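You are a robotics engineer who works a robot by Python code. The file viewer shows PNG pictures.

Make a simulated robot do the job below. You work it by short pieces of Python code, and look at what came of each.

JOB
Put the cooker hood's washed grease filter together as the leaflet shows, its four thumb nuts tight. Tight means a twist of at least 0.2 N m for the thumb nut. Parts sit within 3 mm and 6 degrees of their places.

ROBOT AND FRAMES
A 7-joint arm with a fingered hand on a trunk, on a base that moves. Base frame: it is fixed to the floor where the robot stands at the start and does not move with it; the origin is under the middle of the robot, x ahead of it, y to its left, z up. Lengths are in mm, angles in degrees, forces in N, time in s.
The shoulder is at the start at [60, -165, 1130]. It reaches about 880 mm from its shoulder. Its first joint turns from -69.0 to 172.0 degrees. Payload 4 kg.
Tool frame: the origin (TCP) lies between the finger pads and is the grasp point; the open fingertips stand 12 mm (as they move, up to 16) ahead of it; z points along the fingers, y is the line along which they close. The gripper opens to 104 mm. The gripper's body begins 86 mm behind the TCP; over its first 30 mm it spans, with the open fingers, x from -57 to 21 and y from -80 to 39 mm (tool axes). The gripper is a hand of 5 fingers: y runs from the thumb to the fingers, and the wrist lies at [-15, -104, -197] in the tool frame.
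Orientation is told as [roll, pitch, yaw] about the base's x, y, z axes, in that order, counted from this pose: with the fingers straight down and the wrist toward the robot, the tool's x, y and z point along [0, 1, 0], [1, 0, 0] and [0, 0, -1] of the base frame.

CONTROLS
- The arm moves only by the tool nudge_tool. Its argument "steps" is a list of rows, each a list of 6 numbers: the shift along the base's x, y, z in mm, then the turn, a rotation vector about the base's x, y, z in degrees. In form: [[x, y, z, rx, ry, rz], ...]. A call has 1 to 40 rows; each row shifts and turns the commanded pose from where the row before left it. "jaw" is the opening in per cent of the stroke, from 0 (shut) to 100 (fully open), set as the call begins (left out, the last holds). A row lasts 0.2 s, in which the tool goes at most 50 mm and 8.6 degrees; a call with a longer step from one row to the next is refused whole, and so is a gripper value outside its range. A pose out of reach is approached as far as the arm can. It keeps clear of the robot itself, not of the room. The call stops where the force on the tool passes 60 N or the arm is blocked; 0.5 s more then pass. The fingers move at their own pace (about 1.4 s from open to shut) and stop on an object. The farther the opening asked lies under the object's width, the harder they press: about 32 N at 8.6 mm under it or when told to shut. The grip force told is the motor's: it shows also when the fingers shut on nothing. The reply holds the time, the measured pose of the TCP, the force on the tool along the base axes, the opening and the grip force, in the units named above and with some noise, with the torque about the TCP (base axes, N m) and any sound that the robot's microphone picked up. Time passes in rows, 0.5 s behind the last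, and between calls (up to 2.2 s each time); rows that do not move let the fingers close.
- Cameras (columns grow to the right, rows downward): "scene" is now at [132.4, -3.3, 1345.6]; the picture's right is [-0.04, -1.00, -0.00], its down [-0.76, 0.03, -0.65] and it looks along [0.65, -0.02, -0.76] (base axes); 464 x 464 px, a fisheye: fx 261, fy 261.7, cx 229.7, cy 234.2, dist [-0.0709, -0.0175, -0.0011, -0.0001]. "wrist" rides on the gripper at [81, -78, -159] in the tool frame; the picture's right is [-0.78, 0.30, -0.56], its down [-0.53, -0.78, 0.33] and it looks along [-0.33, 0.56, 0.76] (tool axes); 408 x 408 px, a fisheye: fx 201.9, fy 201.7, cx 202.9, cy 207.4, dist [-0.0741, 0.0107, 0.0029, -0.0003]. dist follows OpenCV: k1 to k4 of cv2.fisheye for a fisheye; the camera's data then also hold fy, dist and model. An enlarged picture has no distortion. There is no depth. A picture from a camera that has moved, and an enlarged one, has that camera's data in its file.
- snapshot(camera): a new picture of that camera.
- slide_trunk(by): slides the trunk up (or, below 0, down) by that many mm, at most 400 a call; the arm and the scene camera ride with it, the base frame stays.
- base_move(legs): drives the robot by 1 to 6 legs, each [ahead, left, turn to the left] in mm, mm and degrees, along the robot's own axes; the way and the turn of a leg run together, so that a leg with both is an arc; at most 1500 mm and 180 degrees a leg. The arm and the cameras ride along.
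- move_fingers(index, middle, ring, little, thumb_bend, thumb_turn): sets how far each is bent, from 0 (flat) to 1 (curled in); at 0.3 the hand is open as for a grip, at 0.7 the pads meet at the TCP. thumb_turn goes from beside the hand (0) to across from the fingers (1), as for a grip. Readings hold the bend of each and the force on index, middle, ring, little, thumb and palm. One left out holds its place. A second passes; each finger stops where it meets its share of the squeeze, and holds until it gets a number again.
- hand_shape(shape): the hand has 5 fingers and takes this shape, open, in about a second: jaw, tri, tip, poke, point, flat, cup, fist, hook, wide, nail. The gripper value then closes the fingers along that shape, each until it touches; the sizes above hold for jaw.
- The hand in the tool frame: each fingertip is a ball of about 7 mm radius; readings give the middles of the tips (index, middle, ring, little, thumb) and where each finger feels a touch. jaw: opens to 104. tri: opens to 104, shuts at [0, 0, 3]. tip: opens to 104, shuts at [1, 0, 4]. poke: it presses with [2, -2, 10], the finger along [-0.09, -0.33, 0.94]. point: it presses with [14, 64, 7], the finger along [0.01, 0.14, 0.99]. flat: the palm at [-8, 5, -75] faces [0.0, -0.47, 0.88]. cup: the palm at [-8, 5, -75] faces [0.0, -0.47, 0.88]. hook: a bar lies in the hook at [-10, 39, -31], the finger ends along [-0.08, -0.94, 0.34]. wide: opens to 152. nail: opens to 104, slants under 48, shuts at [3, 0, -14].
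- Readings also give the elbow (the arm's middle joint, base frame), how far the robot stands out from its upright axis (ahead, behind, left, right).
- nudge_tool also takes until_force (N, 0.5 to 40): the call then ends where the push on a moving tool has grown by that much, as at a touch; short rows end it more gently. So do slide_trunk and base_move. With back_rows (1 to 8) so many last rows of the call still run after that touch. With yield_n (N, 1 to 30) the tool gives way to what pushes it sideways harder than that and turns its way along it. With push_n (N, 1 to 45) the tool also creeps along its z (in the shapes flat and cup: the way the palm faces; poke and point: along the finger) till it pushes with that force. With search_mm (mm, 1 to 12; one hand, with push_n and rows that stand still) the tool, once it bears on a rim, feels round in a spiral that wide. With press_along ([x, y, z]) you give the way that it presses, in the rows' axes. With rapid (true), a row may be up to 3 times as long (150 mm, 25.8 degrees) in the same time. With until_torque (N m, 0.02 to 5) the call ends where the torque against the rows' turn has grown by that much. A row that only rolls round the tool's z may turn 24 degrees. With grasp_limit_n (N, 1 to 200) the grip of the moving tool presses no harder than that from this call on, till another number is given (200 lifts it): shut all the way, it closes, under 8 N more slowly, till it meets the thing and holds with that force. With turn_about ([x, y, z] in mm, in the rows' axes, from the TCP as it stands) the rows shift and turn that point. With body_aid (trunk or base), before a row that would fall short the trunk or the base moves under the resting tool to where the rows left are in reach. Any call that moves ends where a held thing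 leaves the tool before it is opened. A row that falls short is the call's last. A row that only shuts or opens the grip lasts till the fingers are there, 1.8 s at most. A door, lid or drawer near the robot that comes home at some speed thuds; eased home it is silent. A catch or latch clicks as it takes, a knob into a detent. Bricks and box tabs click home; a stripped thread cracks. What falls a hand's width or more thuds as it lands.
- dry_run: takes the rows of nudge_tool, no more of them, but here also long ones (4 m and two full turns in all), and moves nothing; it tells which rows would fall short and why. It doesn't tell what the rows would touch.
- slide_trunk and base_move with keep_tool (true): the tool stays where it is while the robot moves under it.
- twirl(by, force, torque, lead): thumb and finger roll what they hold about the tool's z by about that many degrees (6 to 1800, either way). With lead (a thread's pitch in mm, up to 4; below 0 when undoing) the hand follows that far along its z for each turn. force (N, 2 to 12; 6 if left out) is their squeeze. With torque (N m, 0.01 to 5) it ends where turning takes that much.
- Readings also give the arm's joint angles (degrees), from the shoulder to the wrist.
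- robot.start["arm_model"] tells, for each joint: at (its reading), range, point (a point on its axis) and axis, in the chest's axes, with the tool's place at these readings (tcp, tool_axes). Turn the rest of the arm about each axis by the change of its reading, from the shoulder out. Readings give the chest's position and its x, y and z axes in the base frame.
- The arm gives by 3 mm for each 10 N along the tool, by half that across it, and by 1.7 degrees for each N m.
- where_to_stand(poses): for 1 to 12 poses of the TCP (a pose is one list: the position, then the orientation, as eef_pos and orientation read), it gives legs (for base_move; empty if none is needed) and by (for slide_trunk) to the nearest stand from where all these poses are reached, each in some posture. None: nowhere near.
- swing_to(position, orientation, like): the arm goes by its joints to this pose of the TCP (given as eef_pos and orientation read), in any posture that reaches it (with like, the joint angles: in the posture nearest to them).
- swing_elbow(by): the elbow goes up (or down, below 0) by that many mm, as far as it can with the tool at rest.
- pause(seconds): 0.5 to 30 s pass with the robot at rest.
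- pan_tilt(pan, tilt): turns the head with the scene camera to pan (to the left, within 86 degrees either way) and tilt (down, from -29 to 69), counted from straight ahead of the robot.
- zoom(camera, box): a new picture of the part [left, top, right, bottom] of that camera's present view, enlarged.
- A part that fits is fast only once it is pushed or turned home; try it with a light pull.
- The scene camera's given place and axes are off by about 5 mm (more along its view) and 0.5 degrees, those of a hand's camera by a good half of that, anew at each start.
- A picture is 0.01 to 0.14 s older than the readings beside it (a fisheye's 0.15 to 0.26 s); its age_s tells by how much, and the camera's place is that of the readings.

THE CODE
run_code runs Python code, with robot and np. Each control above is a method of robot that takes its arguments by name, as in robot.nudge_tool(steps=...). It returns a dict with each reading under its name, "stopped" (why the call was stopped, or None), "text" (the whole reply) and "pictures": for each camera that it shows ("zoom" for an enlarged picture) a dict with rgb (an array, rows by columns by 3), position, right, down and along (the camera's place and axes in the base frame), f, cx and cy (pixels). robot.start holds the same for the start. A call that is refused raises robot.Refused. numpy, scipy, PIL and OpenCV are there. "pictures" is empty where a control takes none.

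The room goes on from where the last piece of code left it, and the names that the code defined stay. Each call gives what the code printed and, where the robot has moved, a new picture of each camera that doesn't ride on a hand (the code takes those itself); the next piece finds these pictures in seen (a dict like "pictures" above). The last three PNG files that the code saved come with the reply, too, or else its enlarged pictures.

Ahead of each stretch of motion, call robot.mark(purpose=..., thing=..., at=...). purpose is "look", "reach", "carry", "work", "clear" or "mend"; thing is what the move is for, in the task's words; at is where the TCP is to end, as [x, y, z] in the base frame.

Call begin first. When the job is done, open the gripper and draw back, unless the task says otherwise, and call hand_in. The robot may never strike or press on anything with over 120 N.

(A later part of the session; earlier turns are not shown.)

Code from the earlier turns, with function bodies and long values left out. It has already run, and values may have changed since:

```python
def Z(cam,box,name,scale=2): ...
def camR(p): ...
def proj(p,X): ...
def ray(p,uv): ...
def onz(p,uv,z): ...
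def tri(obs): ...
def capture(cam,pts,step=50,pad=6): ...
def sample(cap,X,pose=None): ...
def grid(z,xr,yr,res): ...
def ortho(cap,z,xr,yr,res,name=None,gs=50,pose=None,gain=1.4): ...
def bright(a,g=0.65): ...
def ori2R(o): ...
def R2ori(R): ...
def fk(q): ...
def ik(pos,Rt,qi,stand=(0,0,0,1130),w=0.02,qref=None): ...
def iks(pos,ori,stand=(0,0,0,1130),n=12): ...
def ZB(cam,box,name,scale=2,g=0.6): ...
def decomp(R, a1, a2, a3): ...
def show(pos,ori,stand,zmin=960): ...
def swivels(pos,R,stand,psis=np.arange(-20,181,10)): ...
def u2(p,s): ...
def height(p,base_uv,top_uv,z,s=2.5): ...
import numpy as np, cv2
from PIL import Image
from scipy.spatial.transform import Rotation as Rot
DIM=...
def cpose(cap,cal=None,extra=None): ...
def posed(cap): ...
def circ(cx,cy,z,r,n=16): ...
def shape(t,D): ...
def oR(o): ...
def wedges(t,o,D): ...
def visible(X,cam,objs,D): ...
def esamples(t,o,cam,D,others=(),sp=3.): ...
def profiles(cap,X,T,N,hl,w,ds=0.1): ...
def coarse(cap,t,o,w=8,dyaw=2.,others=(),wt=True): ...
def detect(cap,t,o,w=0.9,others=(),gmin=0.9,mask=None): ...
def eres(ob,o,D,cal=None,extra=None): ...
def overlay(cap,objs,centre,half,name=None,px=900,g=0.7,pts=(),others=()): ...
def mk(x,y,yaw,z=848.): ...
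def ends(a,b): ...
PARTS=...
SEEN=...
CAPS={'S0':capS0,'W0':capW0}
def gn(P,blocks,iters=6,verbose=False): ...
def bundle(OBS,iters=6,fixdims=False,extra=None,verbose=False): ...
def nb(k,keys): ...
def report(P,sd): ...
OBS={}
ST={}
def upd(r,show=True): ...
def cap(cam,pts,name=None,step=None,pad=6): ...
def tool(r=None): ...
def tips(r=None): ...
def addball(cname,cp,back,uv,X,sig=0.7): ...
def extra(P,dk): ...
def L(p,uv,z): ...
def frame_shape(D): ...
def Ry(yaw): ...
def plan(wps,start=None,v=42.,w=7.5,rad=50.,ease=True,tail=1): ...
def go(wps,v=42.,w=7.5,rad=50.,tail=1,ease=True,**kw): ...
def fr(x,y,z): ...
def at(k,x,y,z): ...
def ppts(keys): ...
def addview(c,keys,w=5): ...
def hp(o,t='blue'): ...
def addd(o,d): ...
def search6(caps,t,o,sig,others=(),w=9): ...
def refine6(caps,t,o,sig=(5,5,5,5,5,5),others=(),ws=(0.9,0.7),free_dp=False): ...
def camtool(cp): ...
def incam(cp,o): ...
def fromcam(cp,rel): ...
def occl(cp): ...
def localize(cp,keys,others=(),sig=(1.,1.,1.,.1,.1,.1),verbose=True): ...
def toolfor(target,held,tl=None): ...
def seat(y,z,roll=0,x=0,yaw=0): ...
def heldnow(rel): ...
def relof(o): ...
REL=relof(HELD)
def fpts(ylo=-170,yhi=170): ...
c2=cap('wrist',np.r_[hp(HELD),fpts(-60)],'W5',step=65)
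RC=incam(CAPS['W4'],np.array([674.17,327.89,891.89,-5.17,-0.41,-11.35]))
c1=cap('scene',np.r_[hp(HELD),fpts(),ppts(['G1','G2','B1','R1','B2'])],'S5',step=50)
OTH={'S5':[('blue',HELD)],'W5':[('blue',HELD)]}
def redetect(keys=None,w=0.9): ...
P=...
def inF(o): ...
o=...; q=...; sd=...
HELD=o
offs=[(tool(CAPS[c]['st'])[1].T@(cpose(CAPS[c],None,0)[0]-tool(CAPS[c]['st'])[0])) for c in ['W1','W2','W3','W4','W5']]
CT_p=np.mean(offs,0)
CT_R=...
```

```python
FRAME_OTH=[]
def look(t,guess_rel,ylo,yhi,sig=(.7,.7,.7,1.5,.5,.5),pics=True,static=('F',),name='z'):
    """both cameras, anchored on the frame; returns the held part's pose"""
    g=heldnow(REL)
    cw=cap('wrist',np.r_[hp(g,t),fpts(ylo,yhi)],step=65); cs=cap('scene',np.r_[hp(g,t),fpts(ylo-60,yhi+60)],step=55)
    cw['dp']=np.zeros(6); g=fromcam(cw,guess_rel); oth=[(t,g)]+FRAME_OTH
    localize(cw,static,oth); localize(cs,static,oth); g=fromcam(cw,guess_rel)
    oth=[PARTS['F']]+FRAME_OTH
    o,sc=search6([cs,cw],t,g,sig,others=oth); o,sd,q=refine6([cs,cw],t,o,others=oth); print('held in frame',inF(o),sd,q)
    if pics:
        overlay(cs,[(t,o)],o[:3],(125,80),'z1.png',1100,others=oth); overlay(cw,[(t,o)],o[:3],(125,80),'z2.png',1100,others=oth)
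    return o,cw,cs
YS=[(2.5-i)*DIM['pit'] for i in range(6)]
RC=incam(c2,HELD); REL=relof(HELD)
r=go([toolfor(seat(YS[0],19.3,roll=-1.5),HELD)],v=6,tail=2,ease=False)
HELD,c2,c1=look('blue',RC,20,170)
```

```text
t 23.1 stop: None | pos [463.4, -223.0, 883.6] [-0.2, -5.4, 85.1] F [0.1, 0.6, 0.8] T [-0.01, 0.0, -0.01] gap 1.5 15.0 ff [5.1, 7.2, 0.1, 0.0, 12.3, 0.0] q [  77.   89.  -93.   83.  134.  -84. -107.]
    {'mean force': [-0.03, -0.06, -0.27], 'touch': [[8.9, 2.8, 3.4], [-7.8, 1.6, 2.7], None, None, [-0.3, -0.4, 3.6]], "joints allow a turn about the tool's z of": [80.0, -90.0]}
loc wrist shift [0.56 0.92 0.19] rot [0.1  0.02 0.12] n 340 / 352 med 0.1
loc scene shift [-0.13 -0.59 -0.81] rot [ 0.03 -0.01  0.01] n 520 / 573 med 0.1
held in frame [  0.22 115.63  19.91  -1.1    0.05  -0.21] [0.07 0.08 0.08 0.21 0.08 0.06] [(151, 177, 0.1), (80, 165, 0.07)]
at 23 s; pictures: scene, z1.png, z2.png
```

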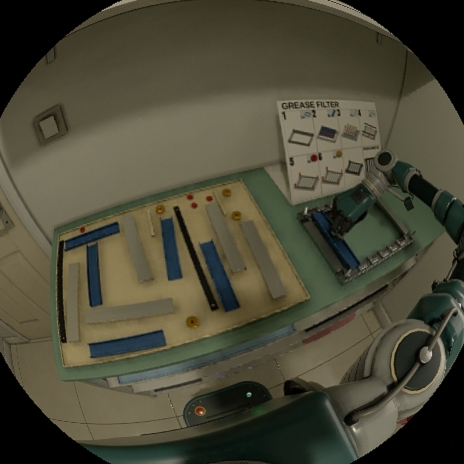

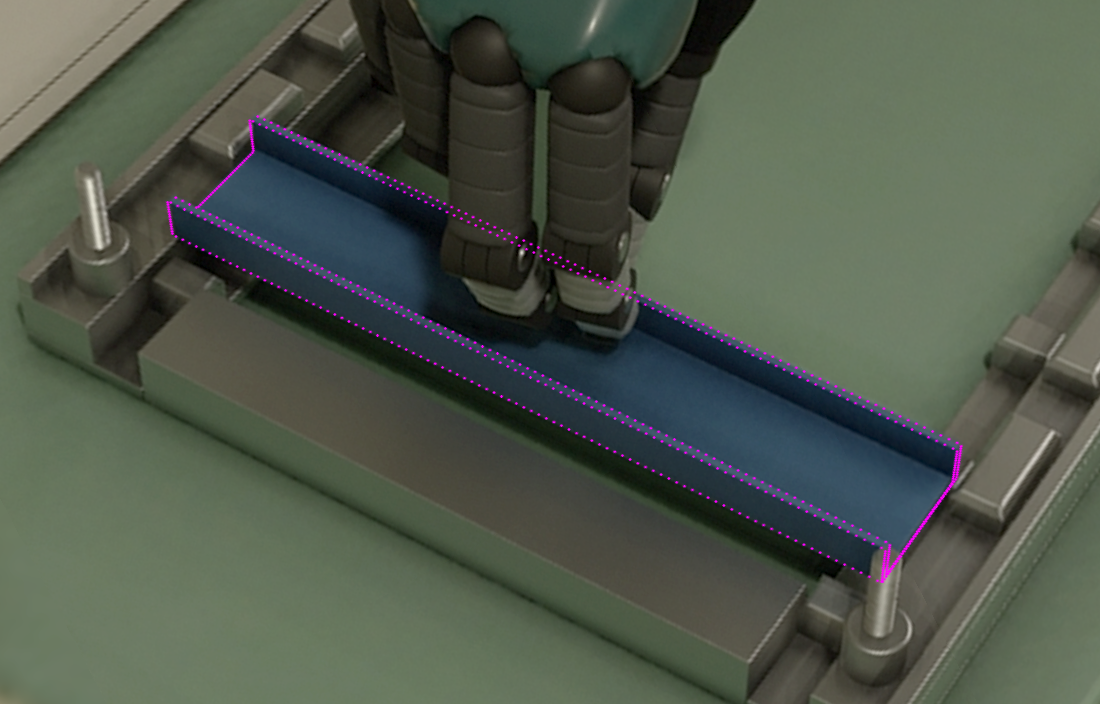

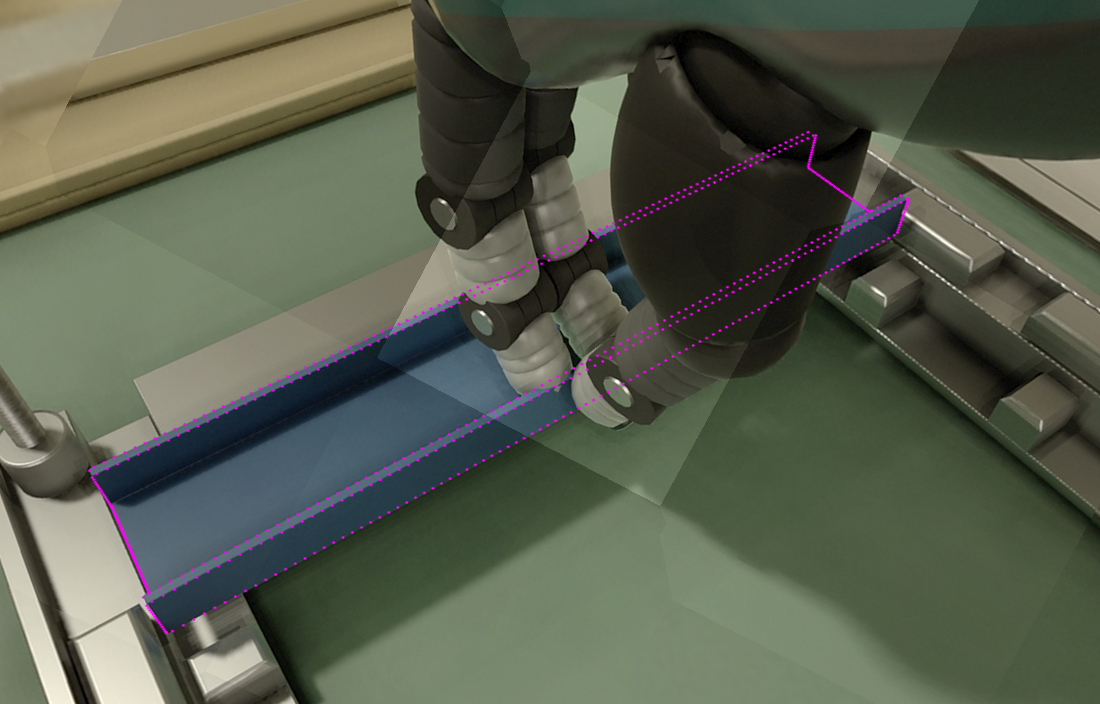

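```python
RC=incam(c2,HELD); REL=relof(HELD)
r=go([toolfor(seat(YS[0]+0.2,17.8,roll=-1),HELD)+(2,),toolfor(seat(YS[0]+0.2,2.0,roll=-1),HELD)],v=2.5,tail=1,ease=False,until_force=3)
HELD,c2,c1=look('blue',RC,20,170,sig=(.7,.7,1.5,2,1.5,.7))
```

```text
t 25.4 stop: stopped in row 9: the force on the tool changed by as much as was asked; the commanded pose now lies on the row's line, as far along as the tool got | pos [464.5, -224.3, 868.0] [-0.2, -5.4, 85.1] F [0.5, 0.2, -0.9] T [0.01, 0.01, -0.01] gap 0.6 15.5 ff [5.2, 7.0, 0.0, 0.0, 12.1, 0.1] q [  76.   88.  -94.   82.  134.  -82. -109.]
    {'touch': [[10.1, 2.2, 3.3], [-8.0, 1.1, 1.8], None, None, [0.3, 0.1, 3.0]], "joints allow a turn about the tool's z of": [80.0, -90.0], 'stopped in row 9': "the force on the tool changed by as much as was asked; the commanded pose now lies on the row's line, as far along as the tool got"}
loc wrist shift [ 0.99  2.43 -0.23] rot [0.13 0.03 0.07] n 322 / 336 med 0.12
loc scene shift [-0.3  -0.13 -0.73] rot [ 0.03  0.01 -0.  ] n 525 / 577 med 0.11
held in frame [  0.33 115.28   4.1    0.12  -0.05   0.04] [0.08 0.08 0.08 0.21 0.08 0.06] [(93, 114, 0.05), (77, 157, 0.04)]
at 25 s; pictures: scene, z1.png, z2.png
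```

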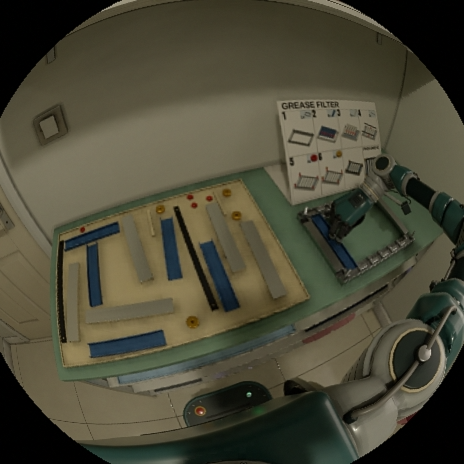

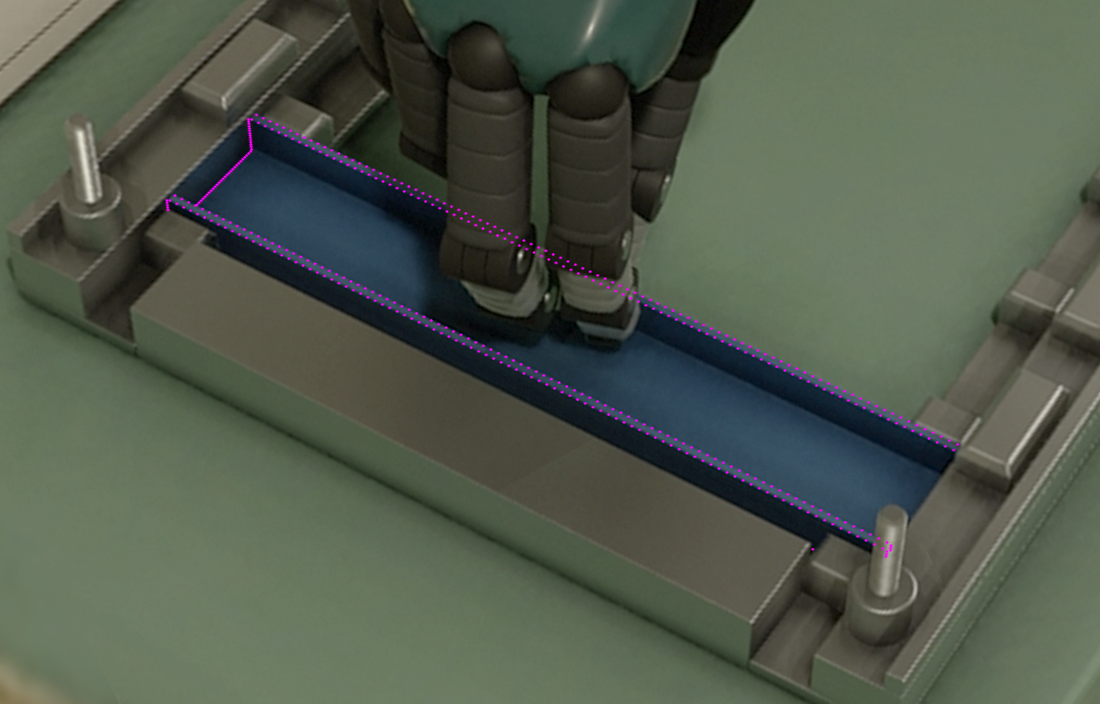

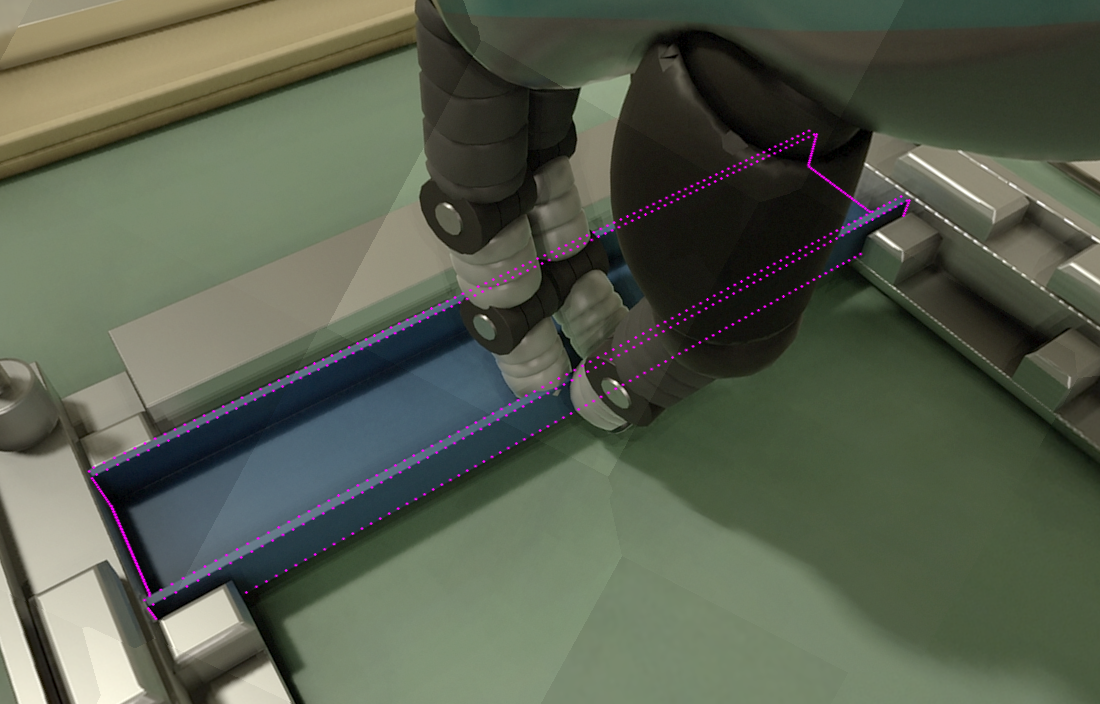

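```python
PLACED={'s1':('blue',HELD.copy())}; FRAME_OTH.append(PLACED['s1']); DIM['zseat']=4.0
pc,Rc=camtool(c2); relp,relR=Rc.T@(HELD[:3]-pc),Rc.T@oR(HELD); print(relp,np.degrees(Rot.from_matrix(relR@(Ry(90).T).T).as_rotvec()))
def bluegrip(k,flip=False,dx=0.,dz=0.,roll=4.,yaw=2.5):
    o=PARTS[k][1].copy()
    if flip: o[5]+=180
    R=Rot.from_euler('z',o[5],degrees=True).as_matrix()
    return o[:3]+R@np.array([dx,-16.6,11.8+dz]), R@Rot.from_euler('x',roll,degrees=True).as_matrix()@Ry(90+yaw)
g,Rg=bluegrip('B4'); print(g,R2ori(Rg))
p,R=tool()
robot.mark(purpose='clear',thing='blue baffle',at=(p+[0,0,70]).round(1).tolist())
r=upd(robot.nudge_tool(steps=[[0]*6],jaw=9))
robot.mark(purpose='reach',thing='blue baffle',at=g.round(1).tolist())
p,R=tool()
wps=[(p+[0,0,25],R,5),(p+[0,10,75],None,40),(g+[-5,-15,65],None,45),(g+[0,0,22],Rg)]
print(robot.dry_run(steps=plan(wps))['text'][:100])
r=go(wps,tail=1); print(r['fingertips'])
def tray_check(k,keys,pic=True):
    T=tips(); cw=cap('wrist',np.r_[ppts([k]+keys),T[[0,1,4]]],step=70); localize(cw,[k]+keys,sig=(2,2,2,.1,.1,.1))
    pc,Rc=camtool(cw); print('tool by camera',pc,'reading',tool()[0])
    if pic: overlay(cw,[PARTS[j] for j in [k]+keys],PARTS[k][1][:3]+[0,0,10],(110,70),'z1.png',1000)
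    return cw,pc,Rc
cw,pc,Rc=tray_check('B4',['G5','G4'])
```

```text
[-0.13 16.3  13.09] [ 5.34 -0.04  2.53]
[683.88 367.99 868.22] [-0.17 -4.   83.72]
t 26.7 stop: None | pos [464.0, -224.3, 868.0] [-0.2, -5.4, 85.1] F [0.4, 0.1, 0.2] T [-0.02, 0.01, -0.02] gap 10.1 0.1 ff [0.0, 0.1, 0.1, 0.1, 0.1, 0.1] q [  76.   88.  -94.   82.  134.  -82. -109.]
    {'mean force': [0.17, -0.38, 0.29], "joints allow a turn about the tool's z of": [80.0, -90.0]}
every row is in reach
fingertips at the last pose, as now bent (base frame): [[676.0, 380.0, 886.0],
t 30.9 stop: None | pos [683.9, 368.9, 890.4] [-0.2, -4.2, 83.9] F [1.5, -0.3, -0.3] T [0.03, -0.01, 0.0] gap 10.6 0.0 ff [0.0, 0.1, 0.0, 0.0, 0.0, 0.0] q [ 84.  14. -95.  81. 106. -46. -33.]
    {"joints allow a turn about the tool's z of": [20.0, -80.0]}
[[8.9, 11.0, 4.4], [-9.6, 10.8, 4.5], [-25.6, -6.9, -55.1], [-35.9, -7.5, -61.7], [0.4, -11.6, 2.1]]
loc wrist shift [-0.38  2.04  4.1 ] rot [-0.12 -0.03  0.01] n 204 / 276 med 0.13
tool by camera [683.68 369.4  893.53] reading [683.9 368.9 890.4]
at 31 s; pictures: scene, z1.png
```

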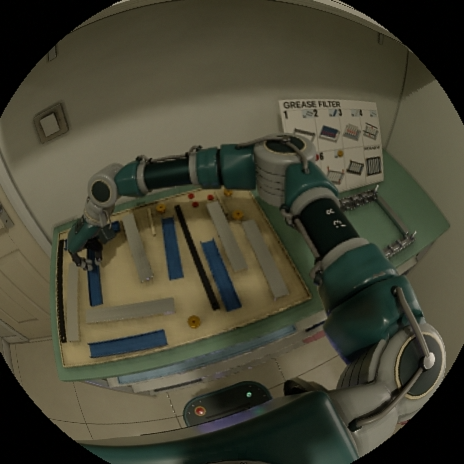

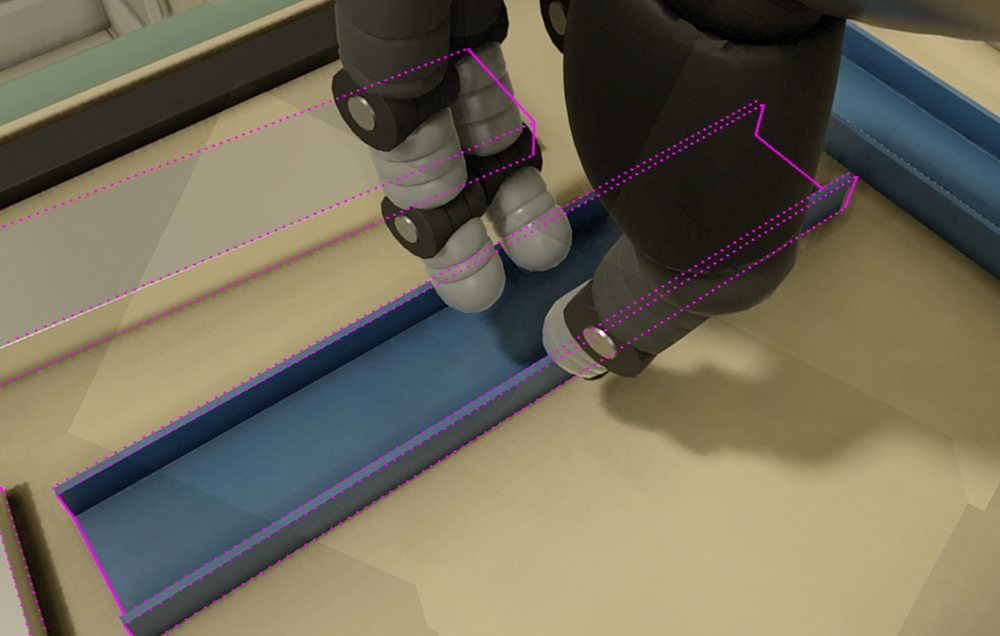

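```python
RELB=(relp.copy(),relR.copy())
def rc_from_rel(rel): return CT_R@(rel[0]-CT_p),CT_R@rel[1]
def pick(g,Rg,limit=15,corr=np.zeros(3)):
    r=go([(g+corr,Rg)],v=8,tail=1)
    r=upd(robot.nudge_tool(steps=[[0]*6]*2,jaw=0,grasp_limit_n=limit)); return r
r=pick(g,Rg)
REL=RELB; RC=rc_from_rel(REL); HELD=heldnow(REL)
pt,Rt=toolfor(seat(YS[1],27,roll=-1),HELD); p,R=tool()
robot.mark(purpose='carry',thing='blue baffle',at=(pt-[0,0,23]).round(1).tolist())
wps=[(p+[0,0,18],R,6),(p+[-5,-15,80],None,50),(np.array([pt[0]+3,pt[1]+10,950]),Rt,35),(pt,Rt)]
print(robot.dry_run(steps=plan(wps))['text'][:100])
assert ST['finger_force']>8 and ST['finger_gap']<4
r=go(wps,tail=3)
HELD,c2,c1=look('blue',RC,-20,170,sig=(1.5,1,1,2.5,1,1.5))
```

```text
t 32.4 stop: None | pos [684.7, 367.0, 868.1] [0.1, -3.9, 83.8] F [-0.2, 0.7, 0.2] T [-0.03, 0.02, -0.01] gap 10.6 0.0 ff [0.1, 0.2, 0.0, 0.0, 0.0, 0.1] q [ 82.  14. -96.  80. 105. -45. -35.]
    {"joints allow a turn about the tool's z of": [20.0, -80.0]}
t 34.5 stop: None | pos [685.2, 367.3, 867.9] [-0.1, -4.0, 83.9] F [0.0, 0.6, 2.0] T [0.02, -0.07, 0.01] gap 1.4 15.0 ff [4.8, 10.8, 0.0, 0.1, 11.6, 0.0] q [ 81.  14. -96.  80. 105. -45. -35.]
    {'mean force': [0.05, 0.11, 1.1], 'touch': [[9.5, -0.2, 3.5], [-9.7, 0.2, 5.8], None, None, [-0.2, -2.5, 2.3]], "joints allow a turn about the tool's z of": [20.0, -80.0]}
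every row is in reach
fingertips at the last pose, as now bent (base frame): [[452.0, -262.0, 887.0]
t 39.8 stop: None | pos [459.7, -268.6, 890.8] [-0.1, -3.9, 84.7] F [-0.7, 0.1, -0.8] T [-0.01, 0.02, 0.01] gap 1.4 14.6 ff [5.3, 7.4, 0.1, 0.0, 12.7, 0.0] q [  70.   88.  -84.   74.  132.  -90. -111.]
    {'mean force': [-0.36, -0.02, -0.33], 'touch': [[9.5, -0.6, 2.0], [-7.8, -1.0, 3.0], None, None, [-1.3, -1.7, 3.0]], "joints allow a turn about the tool's z of": [90.0, -80.0]}
loc wrist shift [ 0.54  0.78 -1.04] rot [ 0.04 -0.03  0.05] n 355 / 365 med 0.1
loc scene shift [-0.21 -0.33 -0.48] rot [ 0.02 -0.01  0.01] n 564 / 602 med 0.13
held in frame [ 2.07 66.88 24.59 -4.11  0.1  -1.71] [0.06 0.08 0.09 0.21 0.08 0.06] [(155, 177, 0.11), (78, 163, 0.05)]
at 40 s; pictures: scene, z1.png, z2.png
```

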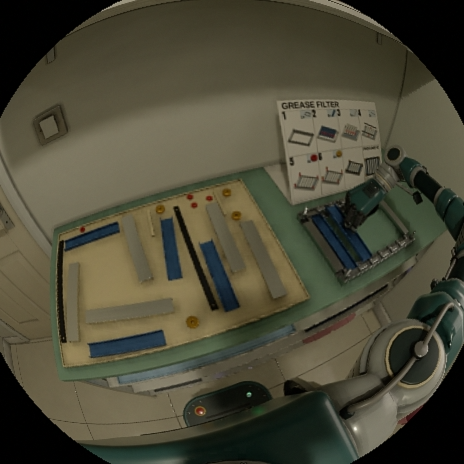

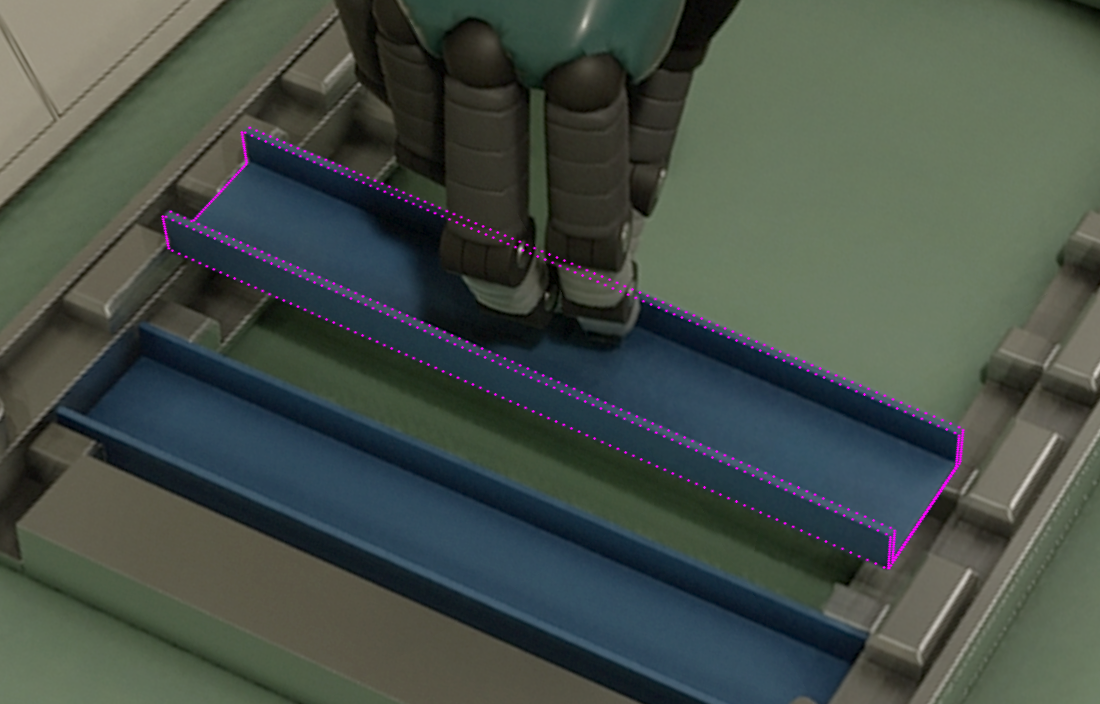

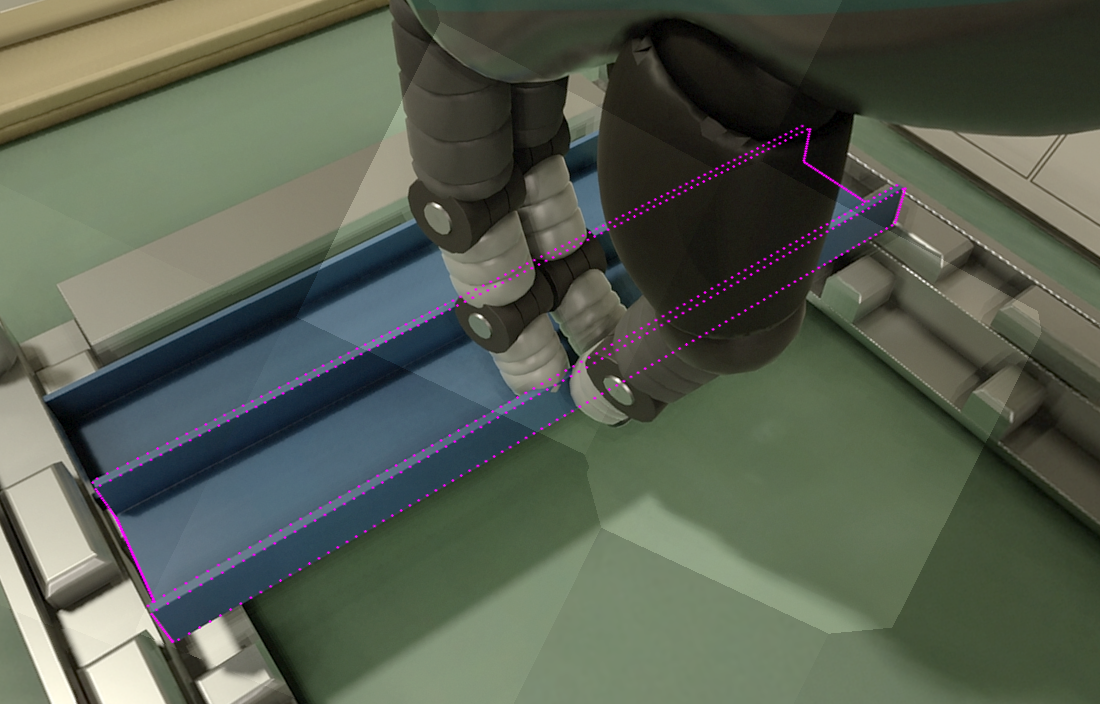

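```python
RC=incam(c2,HELD); REL=relof(HELD)
a=toolfor(seat(YS[1],22.5,roll=-2.5),HELD); b=toolfor(seat(YS[1],2.5,roll=-2.5),HELD)
rows=plan([a],v=2.5,w=1.5,ease=False,tail=0)+plan([b],start=a,v=3,ease=False,tail=1)
r=upd(robot.nudge_tool(steps=rows,until_force=3))
HELD,c2,c1=look('blue',RC,-20,170,sig=(.7,.7,1.5,2.5,1.5,.7))
```

```text
t 41.7 stop: stopped in row 7: the force on the tool changed by as much as was asked; the commanded pose now lies on the row's line, as far along as the tool got | pos [458.0, -267.0, 877.9] [-0.2, -5.6, 86.4] F [-1.8, 0.3, 0.1] T [0.01, -0.05, 0.01] gap 0.9 15.6 ff [4.4, 7.9, 0.0, 0.0, 12.4, 0.0] q [  69.   86.  -85.   72.  134.  -90. -114.]
    {'touch': [[7.7, 1.6, 2.8], [-7.5, -1.2, 3.5], None, None, [0.5, -2.5, 1.9]], "joints allow a turn about the tool's z of": [90.0, -80.0], 'stopped in row 7': "the force on the tool changed by as much as was asked; the commanded pose now lies on the row's line, as far along as the tool got"}
loc wrist shift [ 0.3   1.18 -0.72] rot [0.11 0.   0.06] n 343 / 349 med 0.1
loc scene shift [-0.21 -0.42 -0.53] rot [ 0.02 -0.01  0.02] n 564 / 605 med 0.13
held in frame [ 1.76 70.23 15.5   0.28 -0.87 -2.44] [0.07 0.09 0.08 0.2  0.08 0.07] [(159, 175, 0.14), (79, 162, 0.07)]
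at 42 s; pictures: scene, z1.png, z2.png
```

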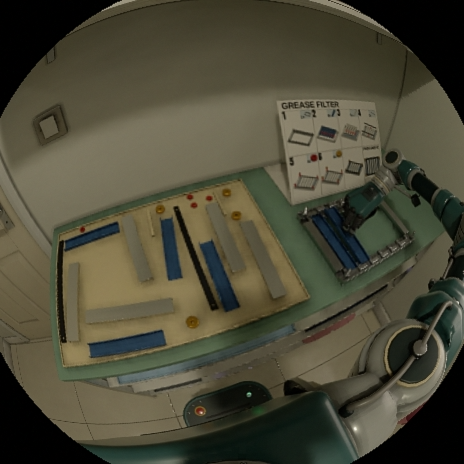

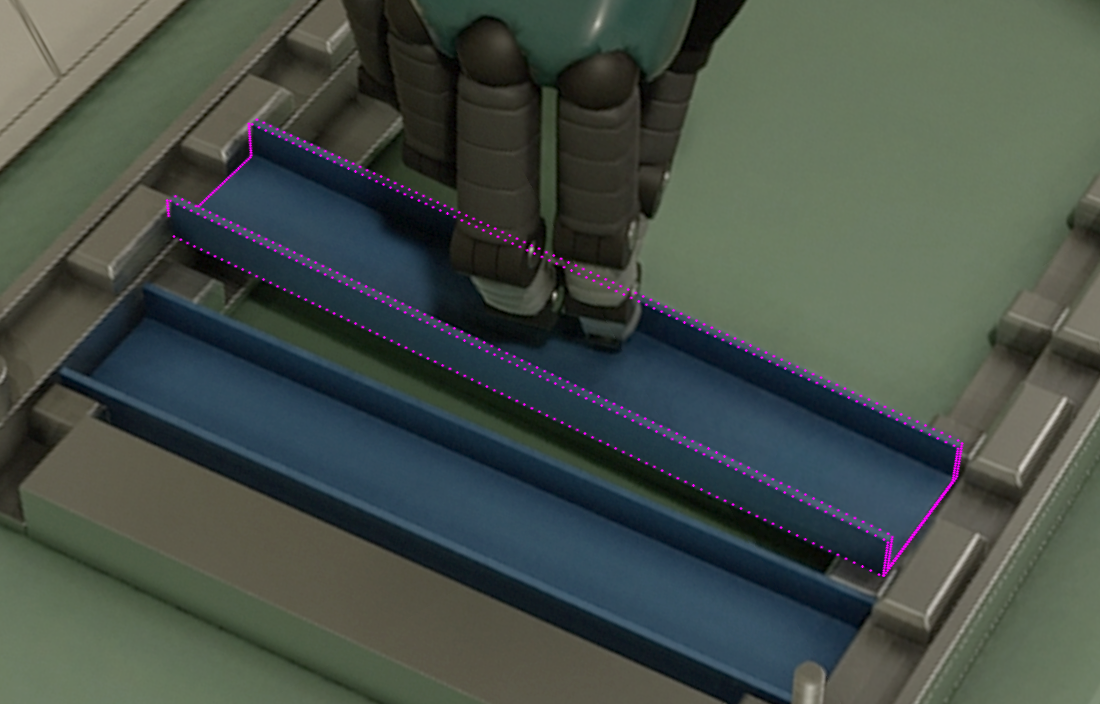

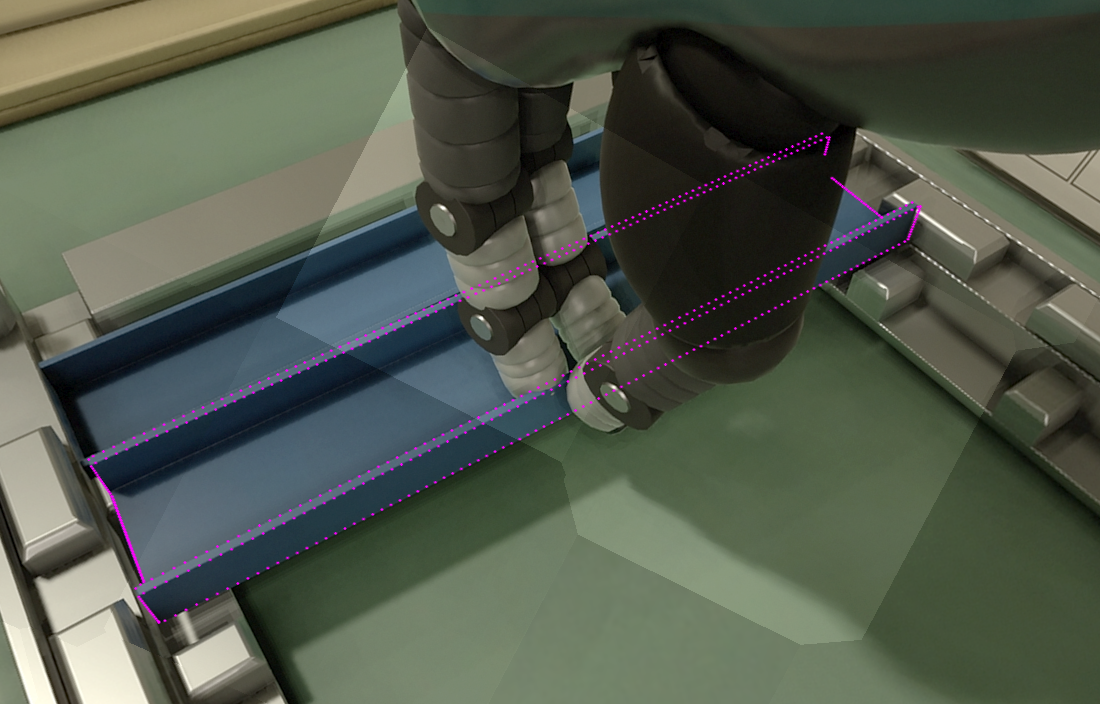

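```python
pc,Rc=camtool(c2); print('tool now (frame)',inF(np.r_[pc,0,0,0])[:3],R2ori(Rc))
now=incam(c2,HELD)
for rc in (RC,now):
    pp=CT_R.T@rc[0]+CT_p; RR=CT_R.T@rc[1]; print(pp,np.degrees(Rot.from_matrix(RR@Ry(90)).as_rotvec()))
print(np.array(rows))
overlay(c1,[],fr(95,69,18),(35,28),'z1.png',900); overlay(c2,[],fr(-95,69,15),(35,35),'z2.png',900); overlay(c2,[],fr(95,55,18),(25,25),'z3.png',800);
```

```text
tool now (frame) [ 0.09 55.1  26.9 ] [-0.12 -5.71 86.3 ]
[-1.52 13.32 13.56] [8.05 0.17 3.82]
[-2.6  13.78 12.84] [ 5.48 -1.07  6.07]
[[-0.71  0.89 -1.27  0.79 -0.17  0.85]
 [-0.71  0.89 -1.27  0.79 -0.17  0.85]
 [ 0.    0.   -2.86  0.    0.    0.  ]
 [ 0.    0.   -2.86  0.    0.    0.  ]
 [ 0.    0.   -2.86  0.    0.    0.  ]
 [ 0.    0.   -2.86  0.    0.    0.  ]
 [ 0.    0.   -2.86  0.    0.    0.  ]
 [ 0.    0.   -2.86  0.    0.    0.  ]
 [ 0.    0.   -2.86  0.    0.    0.  ]
 [ 0.    0.    0.    0.    0.    0.  ]]
at 42 s; pictures: z1.png, z2.png, z3.png
```

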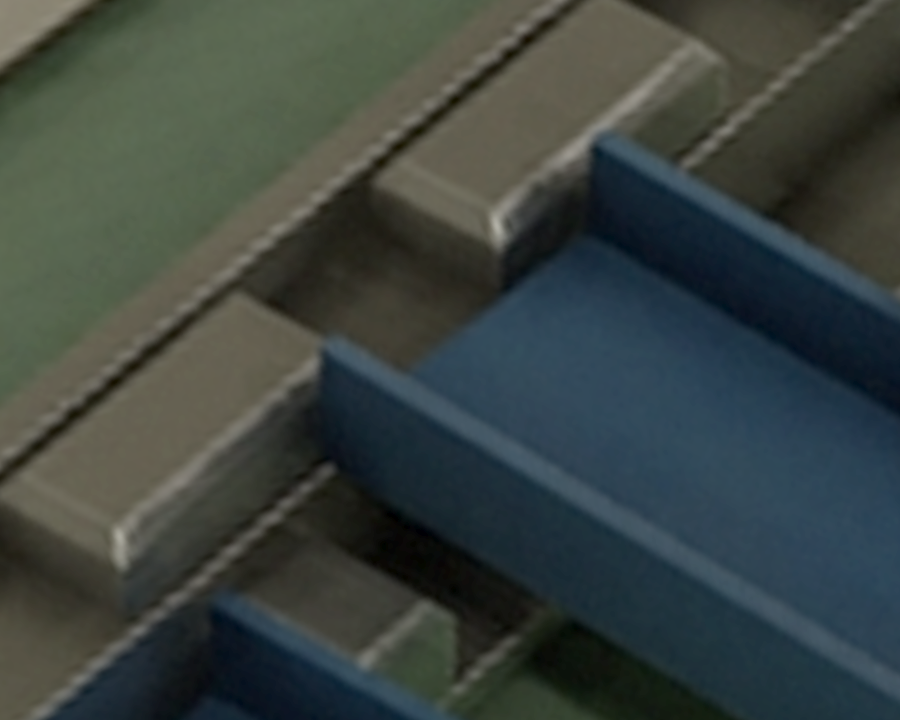

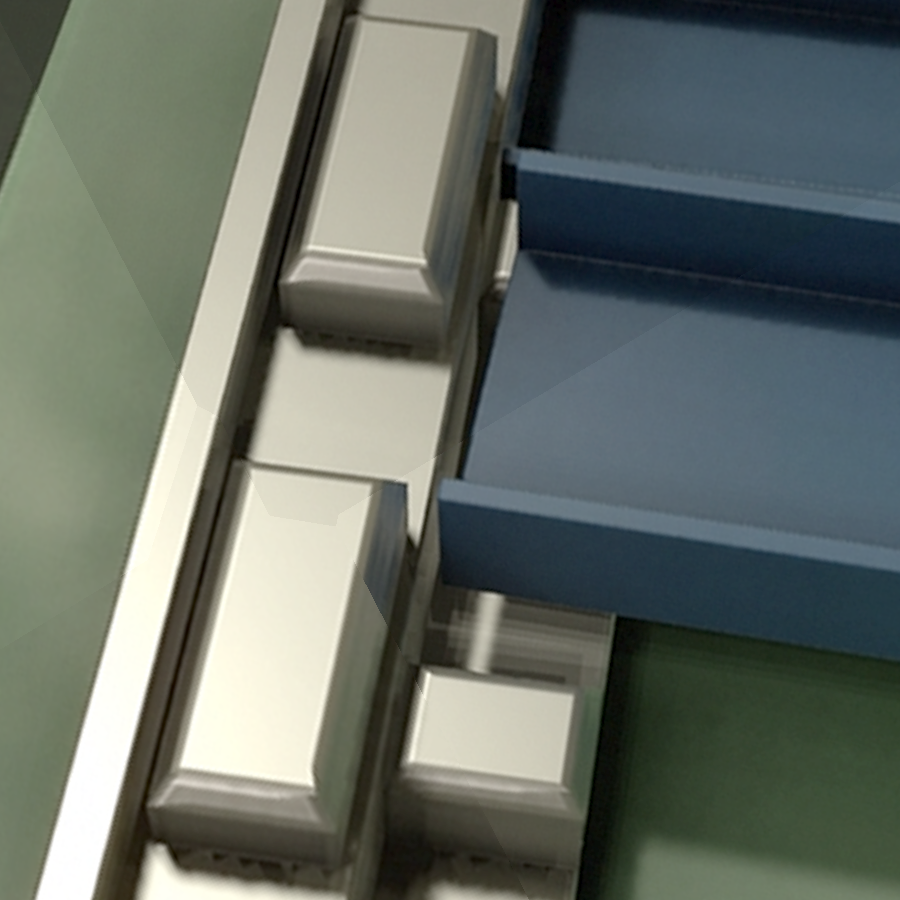

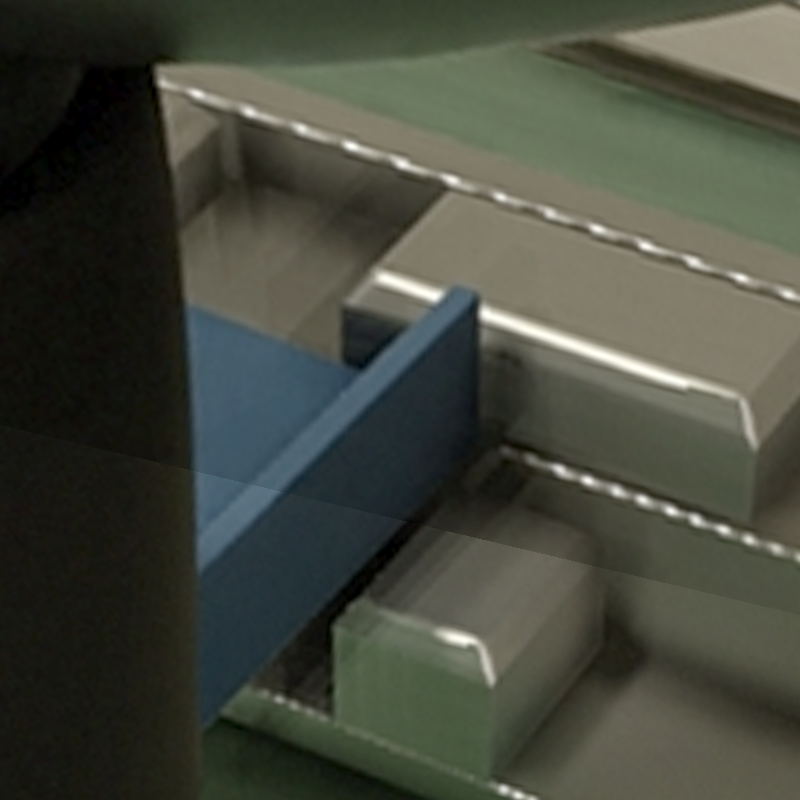

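```python
robot.mark(purpose='mend',thing='blue baffle',at=(tool()[0]+[0,0,6]).round(1).tolist())
RC=incam(c2,HELD); REL=relof(HELD)
r=go([toolfor(seat(YS[1]+0.5,21,roll=0,x=0.3,yaw=-1.4),HELD)],v=3,tail=3,ease=False)
HELD,c2,c1=look('blue',RC,-20,170,sig=(.7,.7,1.5,2.5,1.,1.5),pics=False)
def showrel(cw,o):
    rc=incam(cw,o); print('in hand',CT_R.T@rc[0]+CT_p,np.degrees(Rot.from_matrix(CT_R.T@rc[1]@Ry(90)).as_rotvec()))
showrel(c2,HELD)
```

```text
t 42.7 stop: None | pos [456.7, -265.6, 884.0] [0.6, -5.4, 87.2] F [0.0, -0.3, -0.2] T [-0.01, -0.01, 0.01] gap 0.8 15.5 ff [4.7, 7.3, 0.1, 0.1, 11.9, 0.0] q [  69.   86.  -84.   72.  133.  -92. -113.]
    {'mean force': [-0.15, 0.23, -0.36], 'touch': [[7.5, 1.6, 3.3], [-7.5, -1.3, 2.0], None, None, [-1.6, -1.8, 3.2]], "joints allow a turn about the tool's z of": [90.0, -70.0]}
loc wrist shift [ 1.12  0.64 -0.21] rot [0.03 0.03 0.11] n 343 / 345 med 0.1
loc scene shift [-0.46 -0.27 -0.26] rot [ 0.03 -0.04  0.02] n 558 / 599 med 0.14
held in frame [ 1.18 69.67 20.07 -2.06 -0.64 -2.09] [0.07 0.09 0.08 0.21 0.08 0.06] [(160, 176, 0.11), (68, 155, 0.05)]
in hand [-3.12 13.39 13.45] [ 7.59 -1.53  6.81]
at 43 s; pictures: scene, 358_zoom.png, 359_zoom.png, 360_zoom.png
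```

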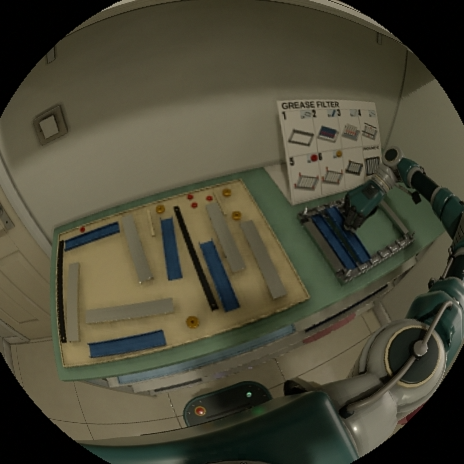

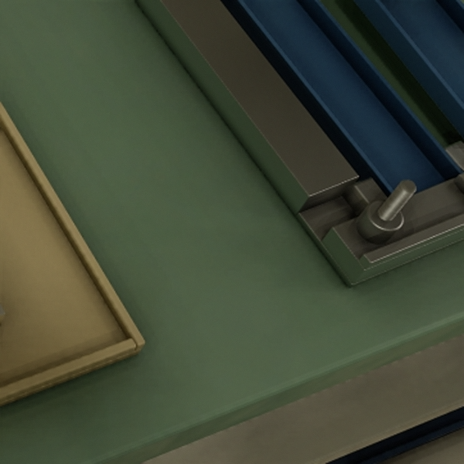

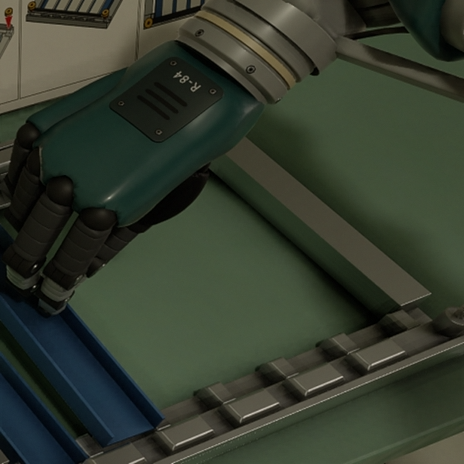

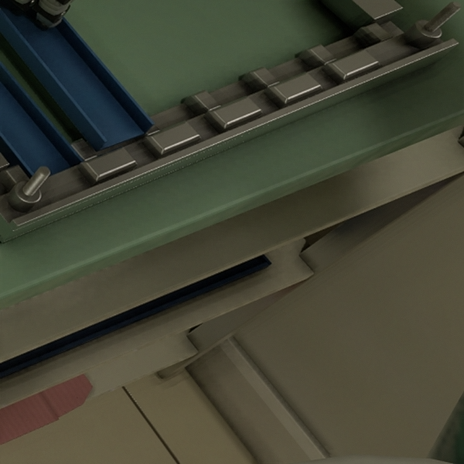

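```python
RC=incam(c2,HELD); REL=relof(HELD)
r=go([toolfor(seat(YS[1],19.8,roll=-2,x=-0.1,yaw=0),HELD)],v=1.2,w=1.2,tail=3,ease=False)
blank=Image.new('RGB',(8,8))
HELD,c2,c1=look('blue',RC,-20,170,sig=(.7,.7,1.,1.5,.7,1.),pics=False); showrel(c2,HELD); blank.save('z1.png')
```

```text
t 43.8 stop: None | pos [456.0, -268.3, 884.5] [1.2, -5.8, 89.5] F [0.4, 0.1, -0.8] T [-0.01, -0.01, 0.0] gap 0.0 14.8 ff [5.1, 7.6, 0.0, 0.1, 12.7, 0.0] q [  69.   85.  -84.   70.  132.  -94. -115.]
    {'mean force': [0.07, -0.17, -0.79], 'touch': [[9.4, 1.0, 3.0], [-7.8, -1.6, 2.8], None, None, [-0.7, -2.2, 2.8]], "joints allow a turn about the tool's z of": [90.0, -70.0]}
loc wrist shift [ 0.15  2.3  -0.87] rot [ 0.06  0.02 -0.03] n 337 / 347 med 0.1
loc scene shift [-0.5  -0.34 -0.24] rot [ 0.03 -0.03  0.02] n 562 / 601 med 0.14
held in frame [-1.01 68.48 20.02 -1.27  0.48  1.29] [0.06 0.09 0.08 0.2  0.08 0.07] [(158, 174, 0.14), (77, 163, 0.05)]
in hand [-2.66 13.52 13.58] [ 7.07 -0.96  5.72]
at 44 s; pictures: scene, z1.png
```

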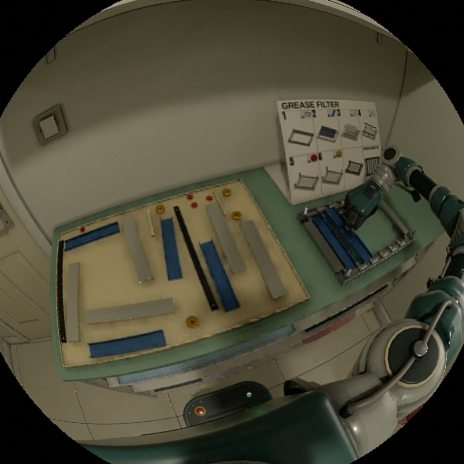

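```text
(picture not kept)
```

```python
RC=incam(c2,HELD); REL=relof(HELD)
r=go([toolfor(seat(YS[1],19.0,roll=-1.3,x=-0.1,yaw=0.1),HELD)],v=1.2,w=1.2,tail=3,ease=False)
HELD,c2,c1=look('blue',RC,-20,170,sig=(.7,.7,1.,1.5,.7,1.),pics=False); showrel(c2,HELD); blank.save('z1.png')
```

```text
t 44.9 stop: None | pos [457.2, -267.3, 884.4] [0.8, -5.8, 88.6] F [-0.2, -0.3, -0.2] T [0.0, -0.02, 0.0] gap 0.0 15.2 ff [5.1, 7.5, 0.0, 0.1, 12.8, 0.0] q [  69.   85.  -84.   71.  132.  -93. -114.]
    {'mean force': [0.08, 0.04, -0.5], 'touch': [[8.8, 1.1, 3.5], [-8.1, -0.6, 3.7], None, None, [-0.7, -1.4, 3.1]], "joints allow a turn about the tool's z of": [90.0, -70.0]}
loc wrist shift [ 1.    1.77 -0.85] rot [0.05 0.05 0.08] n 334 / 343 med 0.09
loc scene shift [-0.32 -0.36 -0.27] rot [ 0.02 -0.03  0.02] n 558 / 600 med 0.14
held in frame [ 0.14 69.59 18.91 -1.33  0.2   0.43] [0.07 0.08 0.08 0.2  0.07 0.06] [(161, 177, 0.13), (80, 163, 0.05)]
in hand [-2.52 13.73 13.61] [ 7.01 -0.81  5.58]
at 45 s; pictures: scene, z1.png
```

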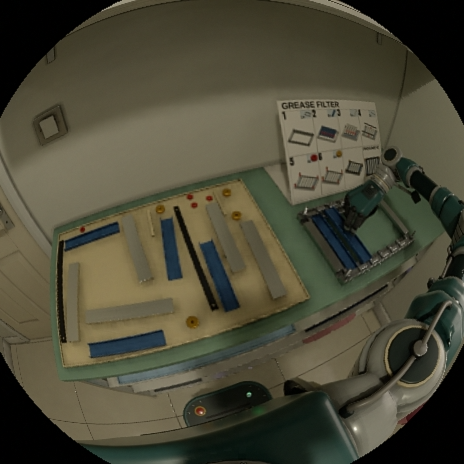

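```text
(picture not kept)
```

```python
RC=incam(c2,HELD); REL=relof(HELD)
robot.mark(purpose='carry',thing='blue baffle',at=(tool()[0]-[0,0,15]).round(1).tolist())
def lower(y,z1,z2,roll=-1.3,f=3):
    a=toolfor(seat(y,z1,roll=roll),HELD); b=toolfor(seat(y,z2,roll=roll),HELD)
    rows=plan([a],v=2,w=1.5,ease=False,tail=0)+plan([b],start=a,v=2.8,ease=False,tail=1)
    return upd(robot.nudge_tool(steps=rows,until_force=f))
r=lower(YS[1]+0.2,18,2.8)
HELD,c2,c1=look('blue',RC,-20,170,sig=(.7,.7,1.5,2.5,1.5,.7)); showrel(c2,HELD)
```

```text
t 46.7 stop: None | pos [456.5, -268.3, 868.2] [0.5, -5.5, 88.1] F [0.3, -0.2, -0.2] T [0.02, -0.06, 0.0] gap 0.0 15.1 ff [5.1, 7.7, 0.0, 0.0, 12.6, 0.0] q [  67.   85.  -85.   70.  133.  -91. -116.]
    {'touch': [[9.5, 1.7, 2.9], [-8.0, -0.4, 2.7], None, None, [-1.2, -2.5, 2.9]], "joints allow a turn about the tool's z of": [90.0, -70.0]}
loc wrist shift [ 0.46  1.09 -1.03] rot [ 0.1   0.08 -0.01] n 336 / 341 med 0.12
loc scene shift [-0.16 -0.38 -0.38] rot [ 0.01 -0.02  0.01] n 569 / 617 med 0.15
held in frame [-0.48 68.44  4.34 -0.81  0.02  0.03] [0.09 0.09 0.09 0.21 0.08 0.07] [(115, 134, 0.11), (77, 157, 0.06)]
in hand [-2.6  13.78 13.36] [ 6.35 -0.69  5.49]
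at 47 s; pictures: scene, z1.png, z2.png
```

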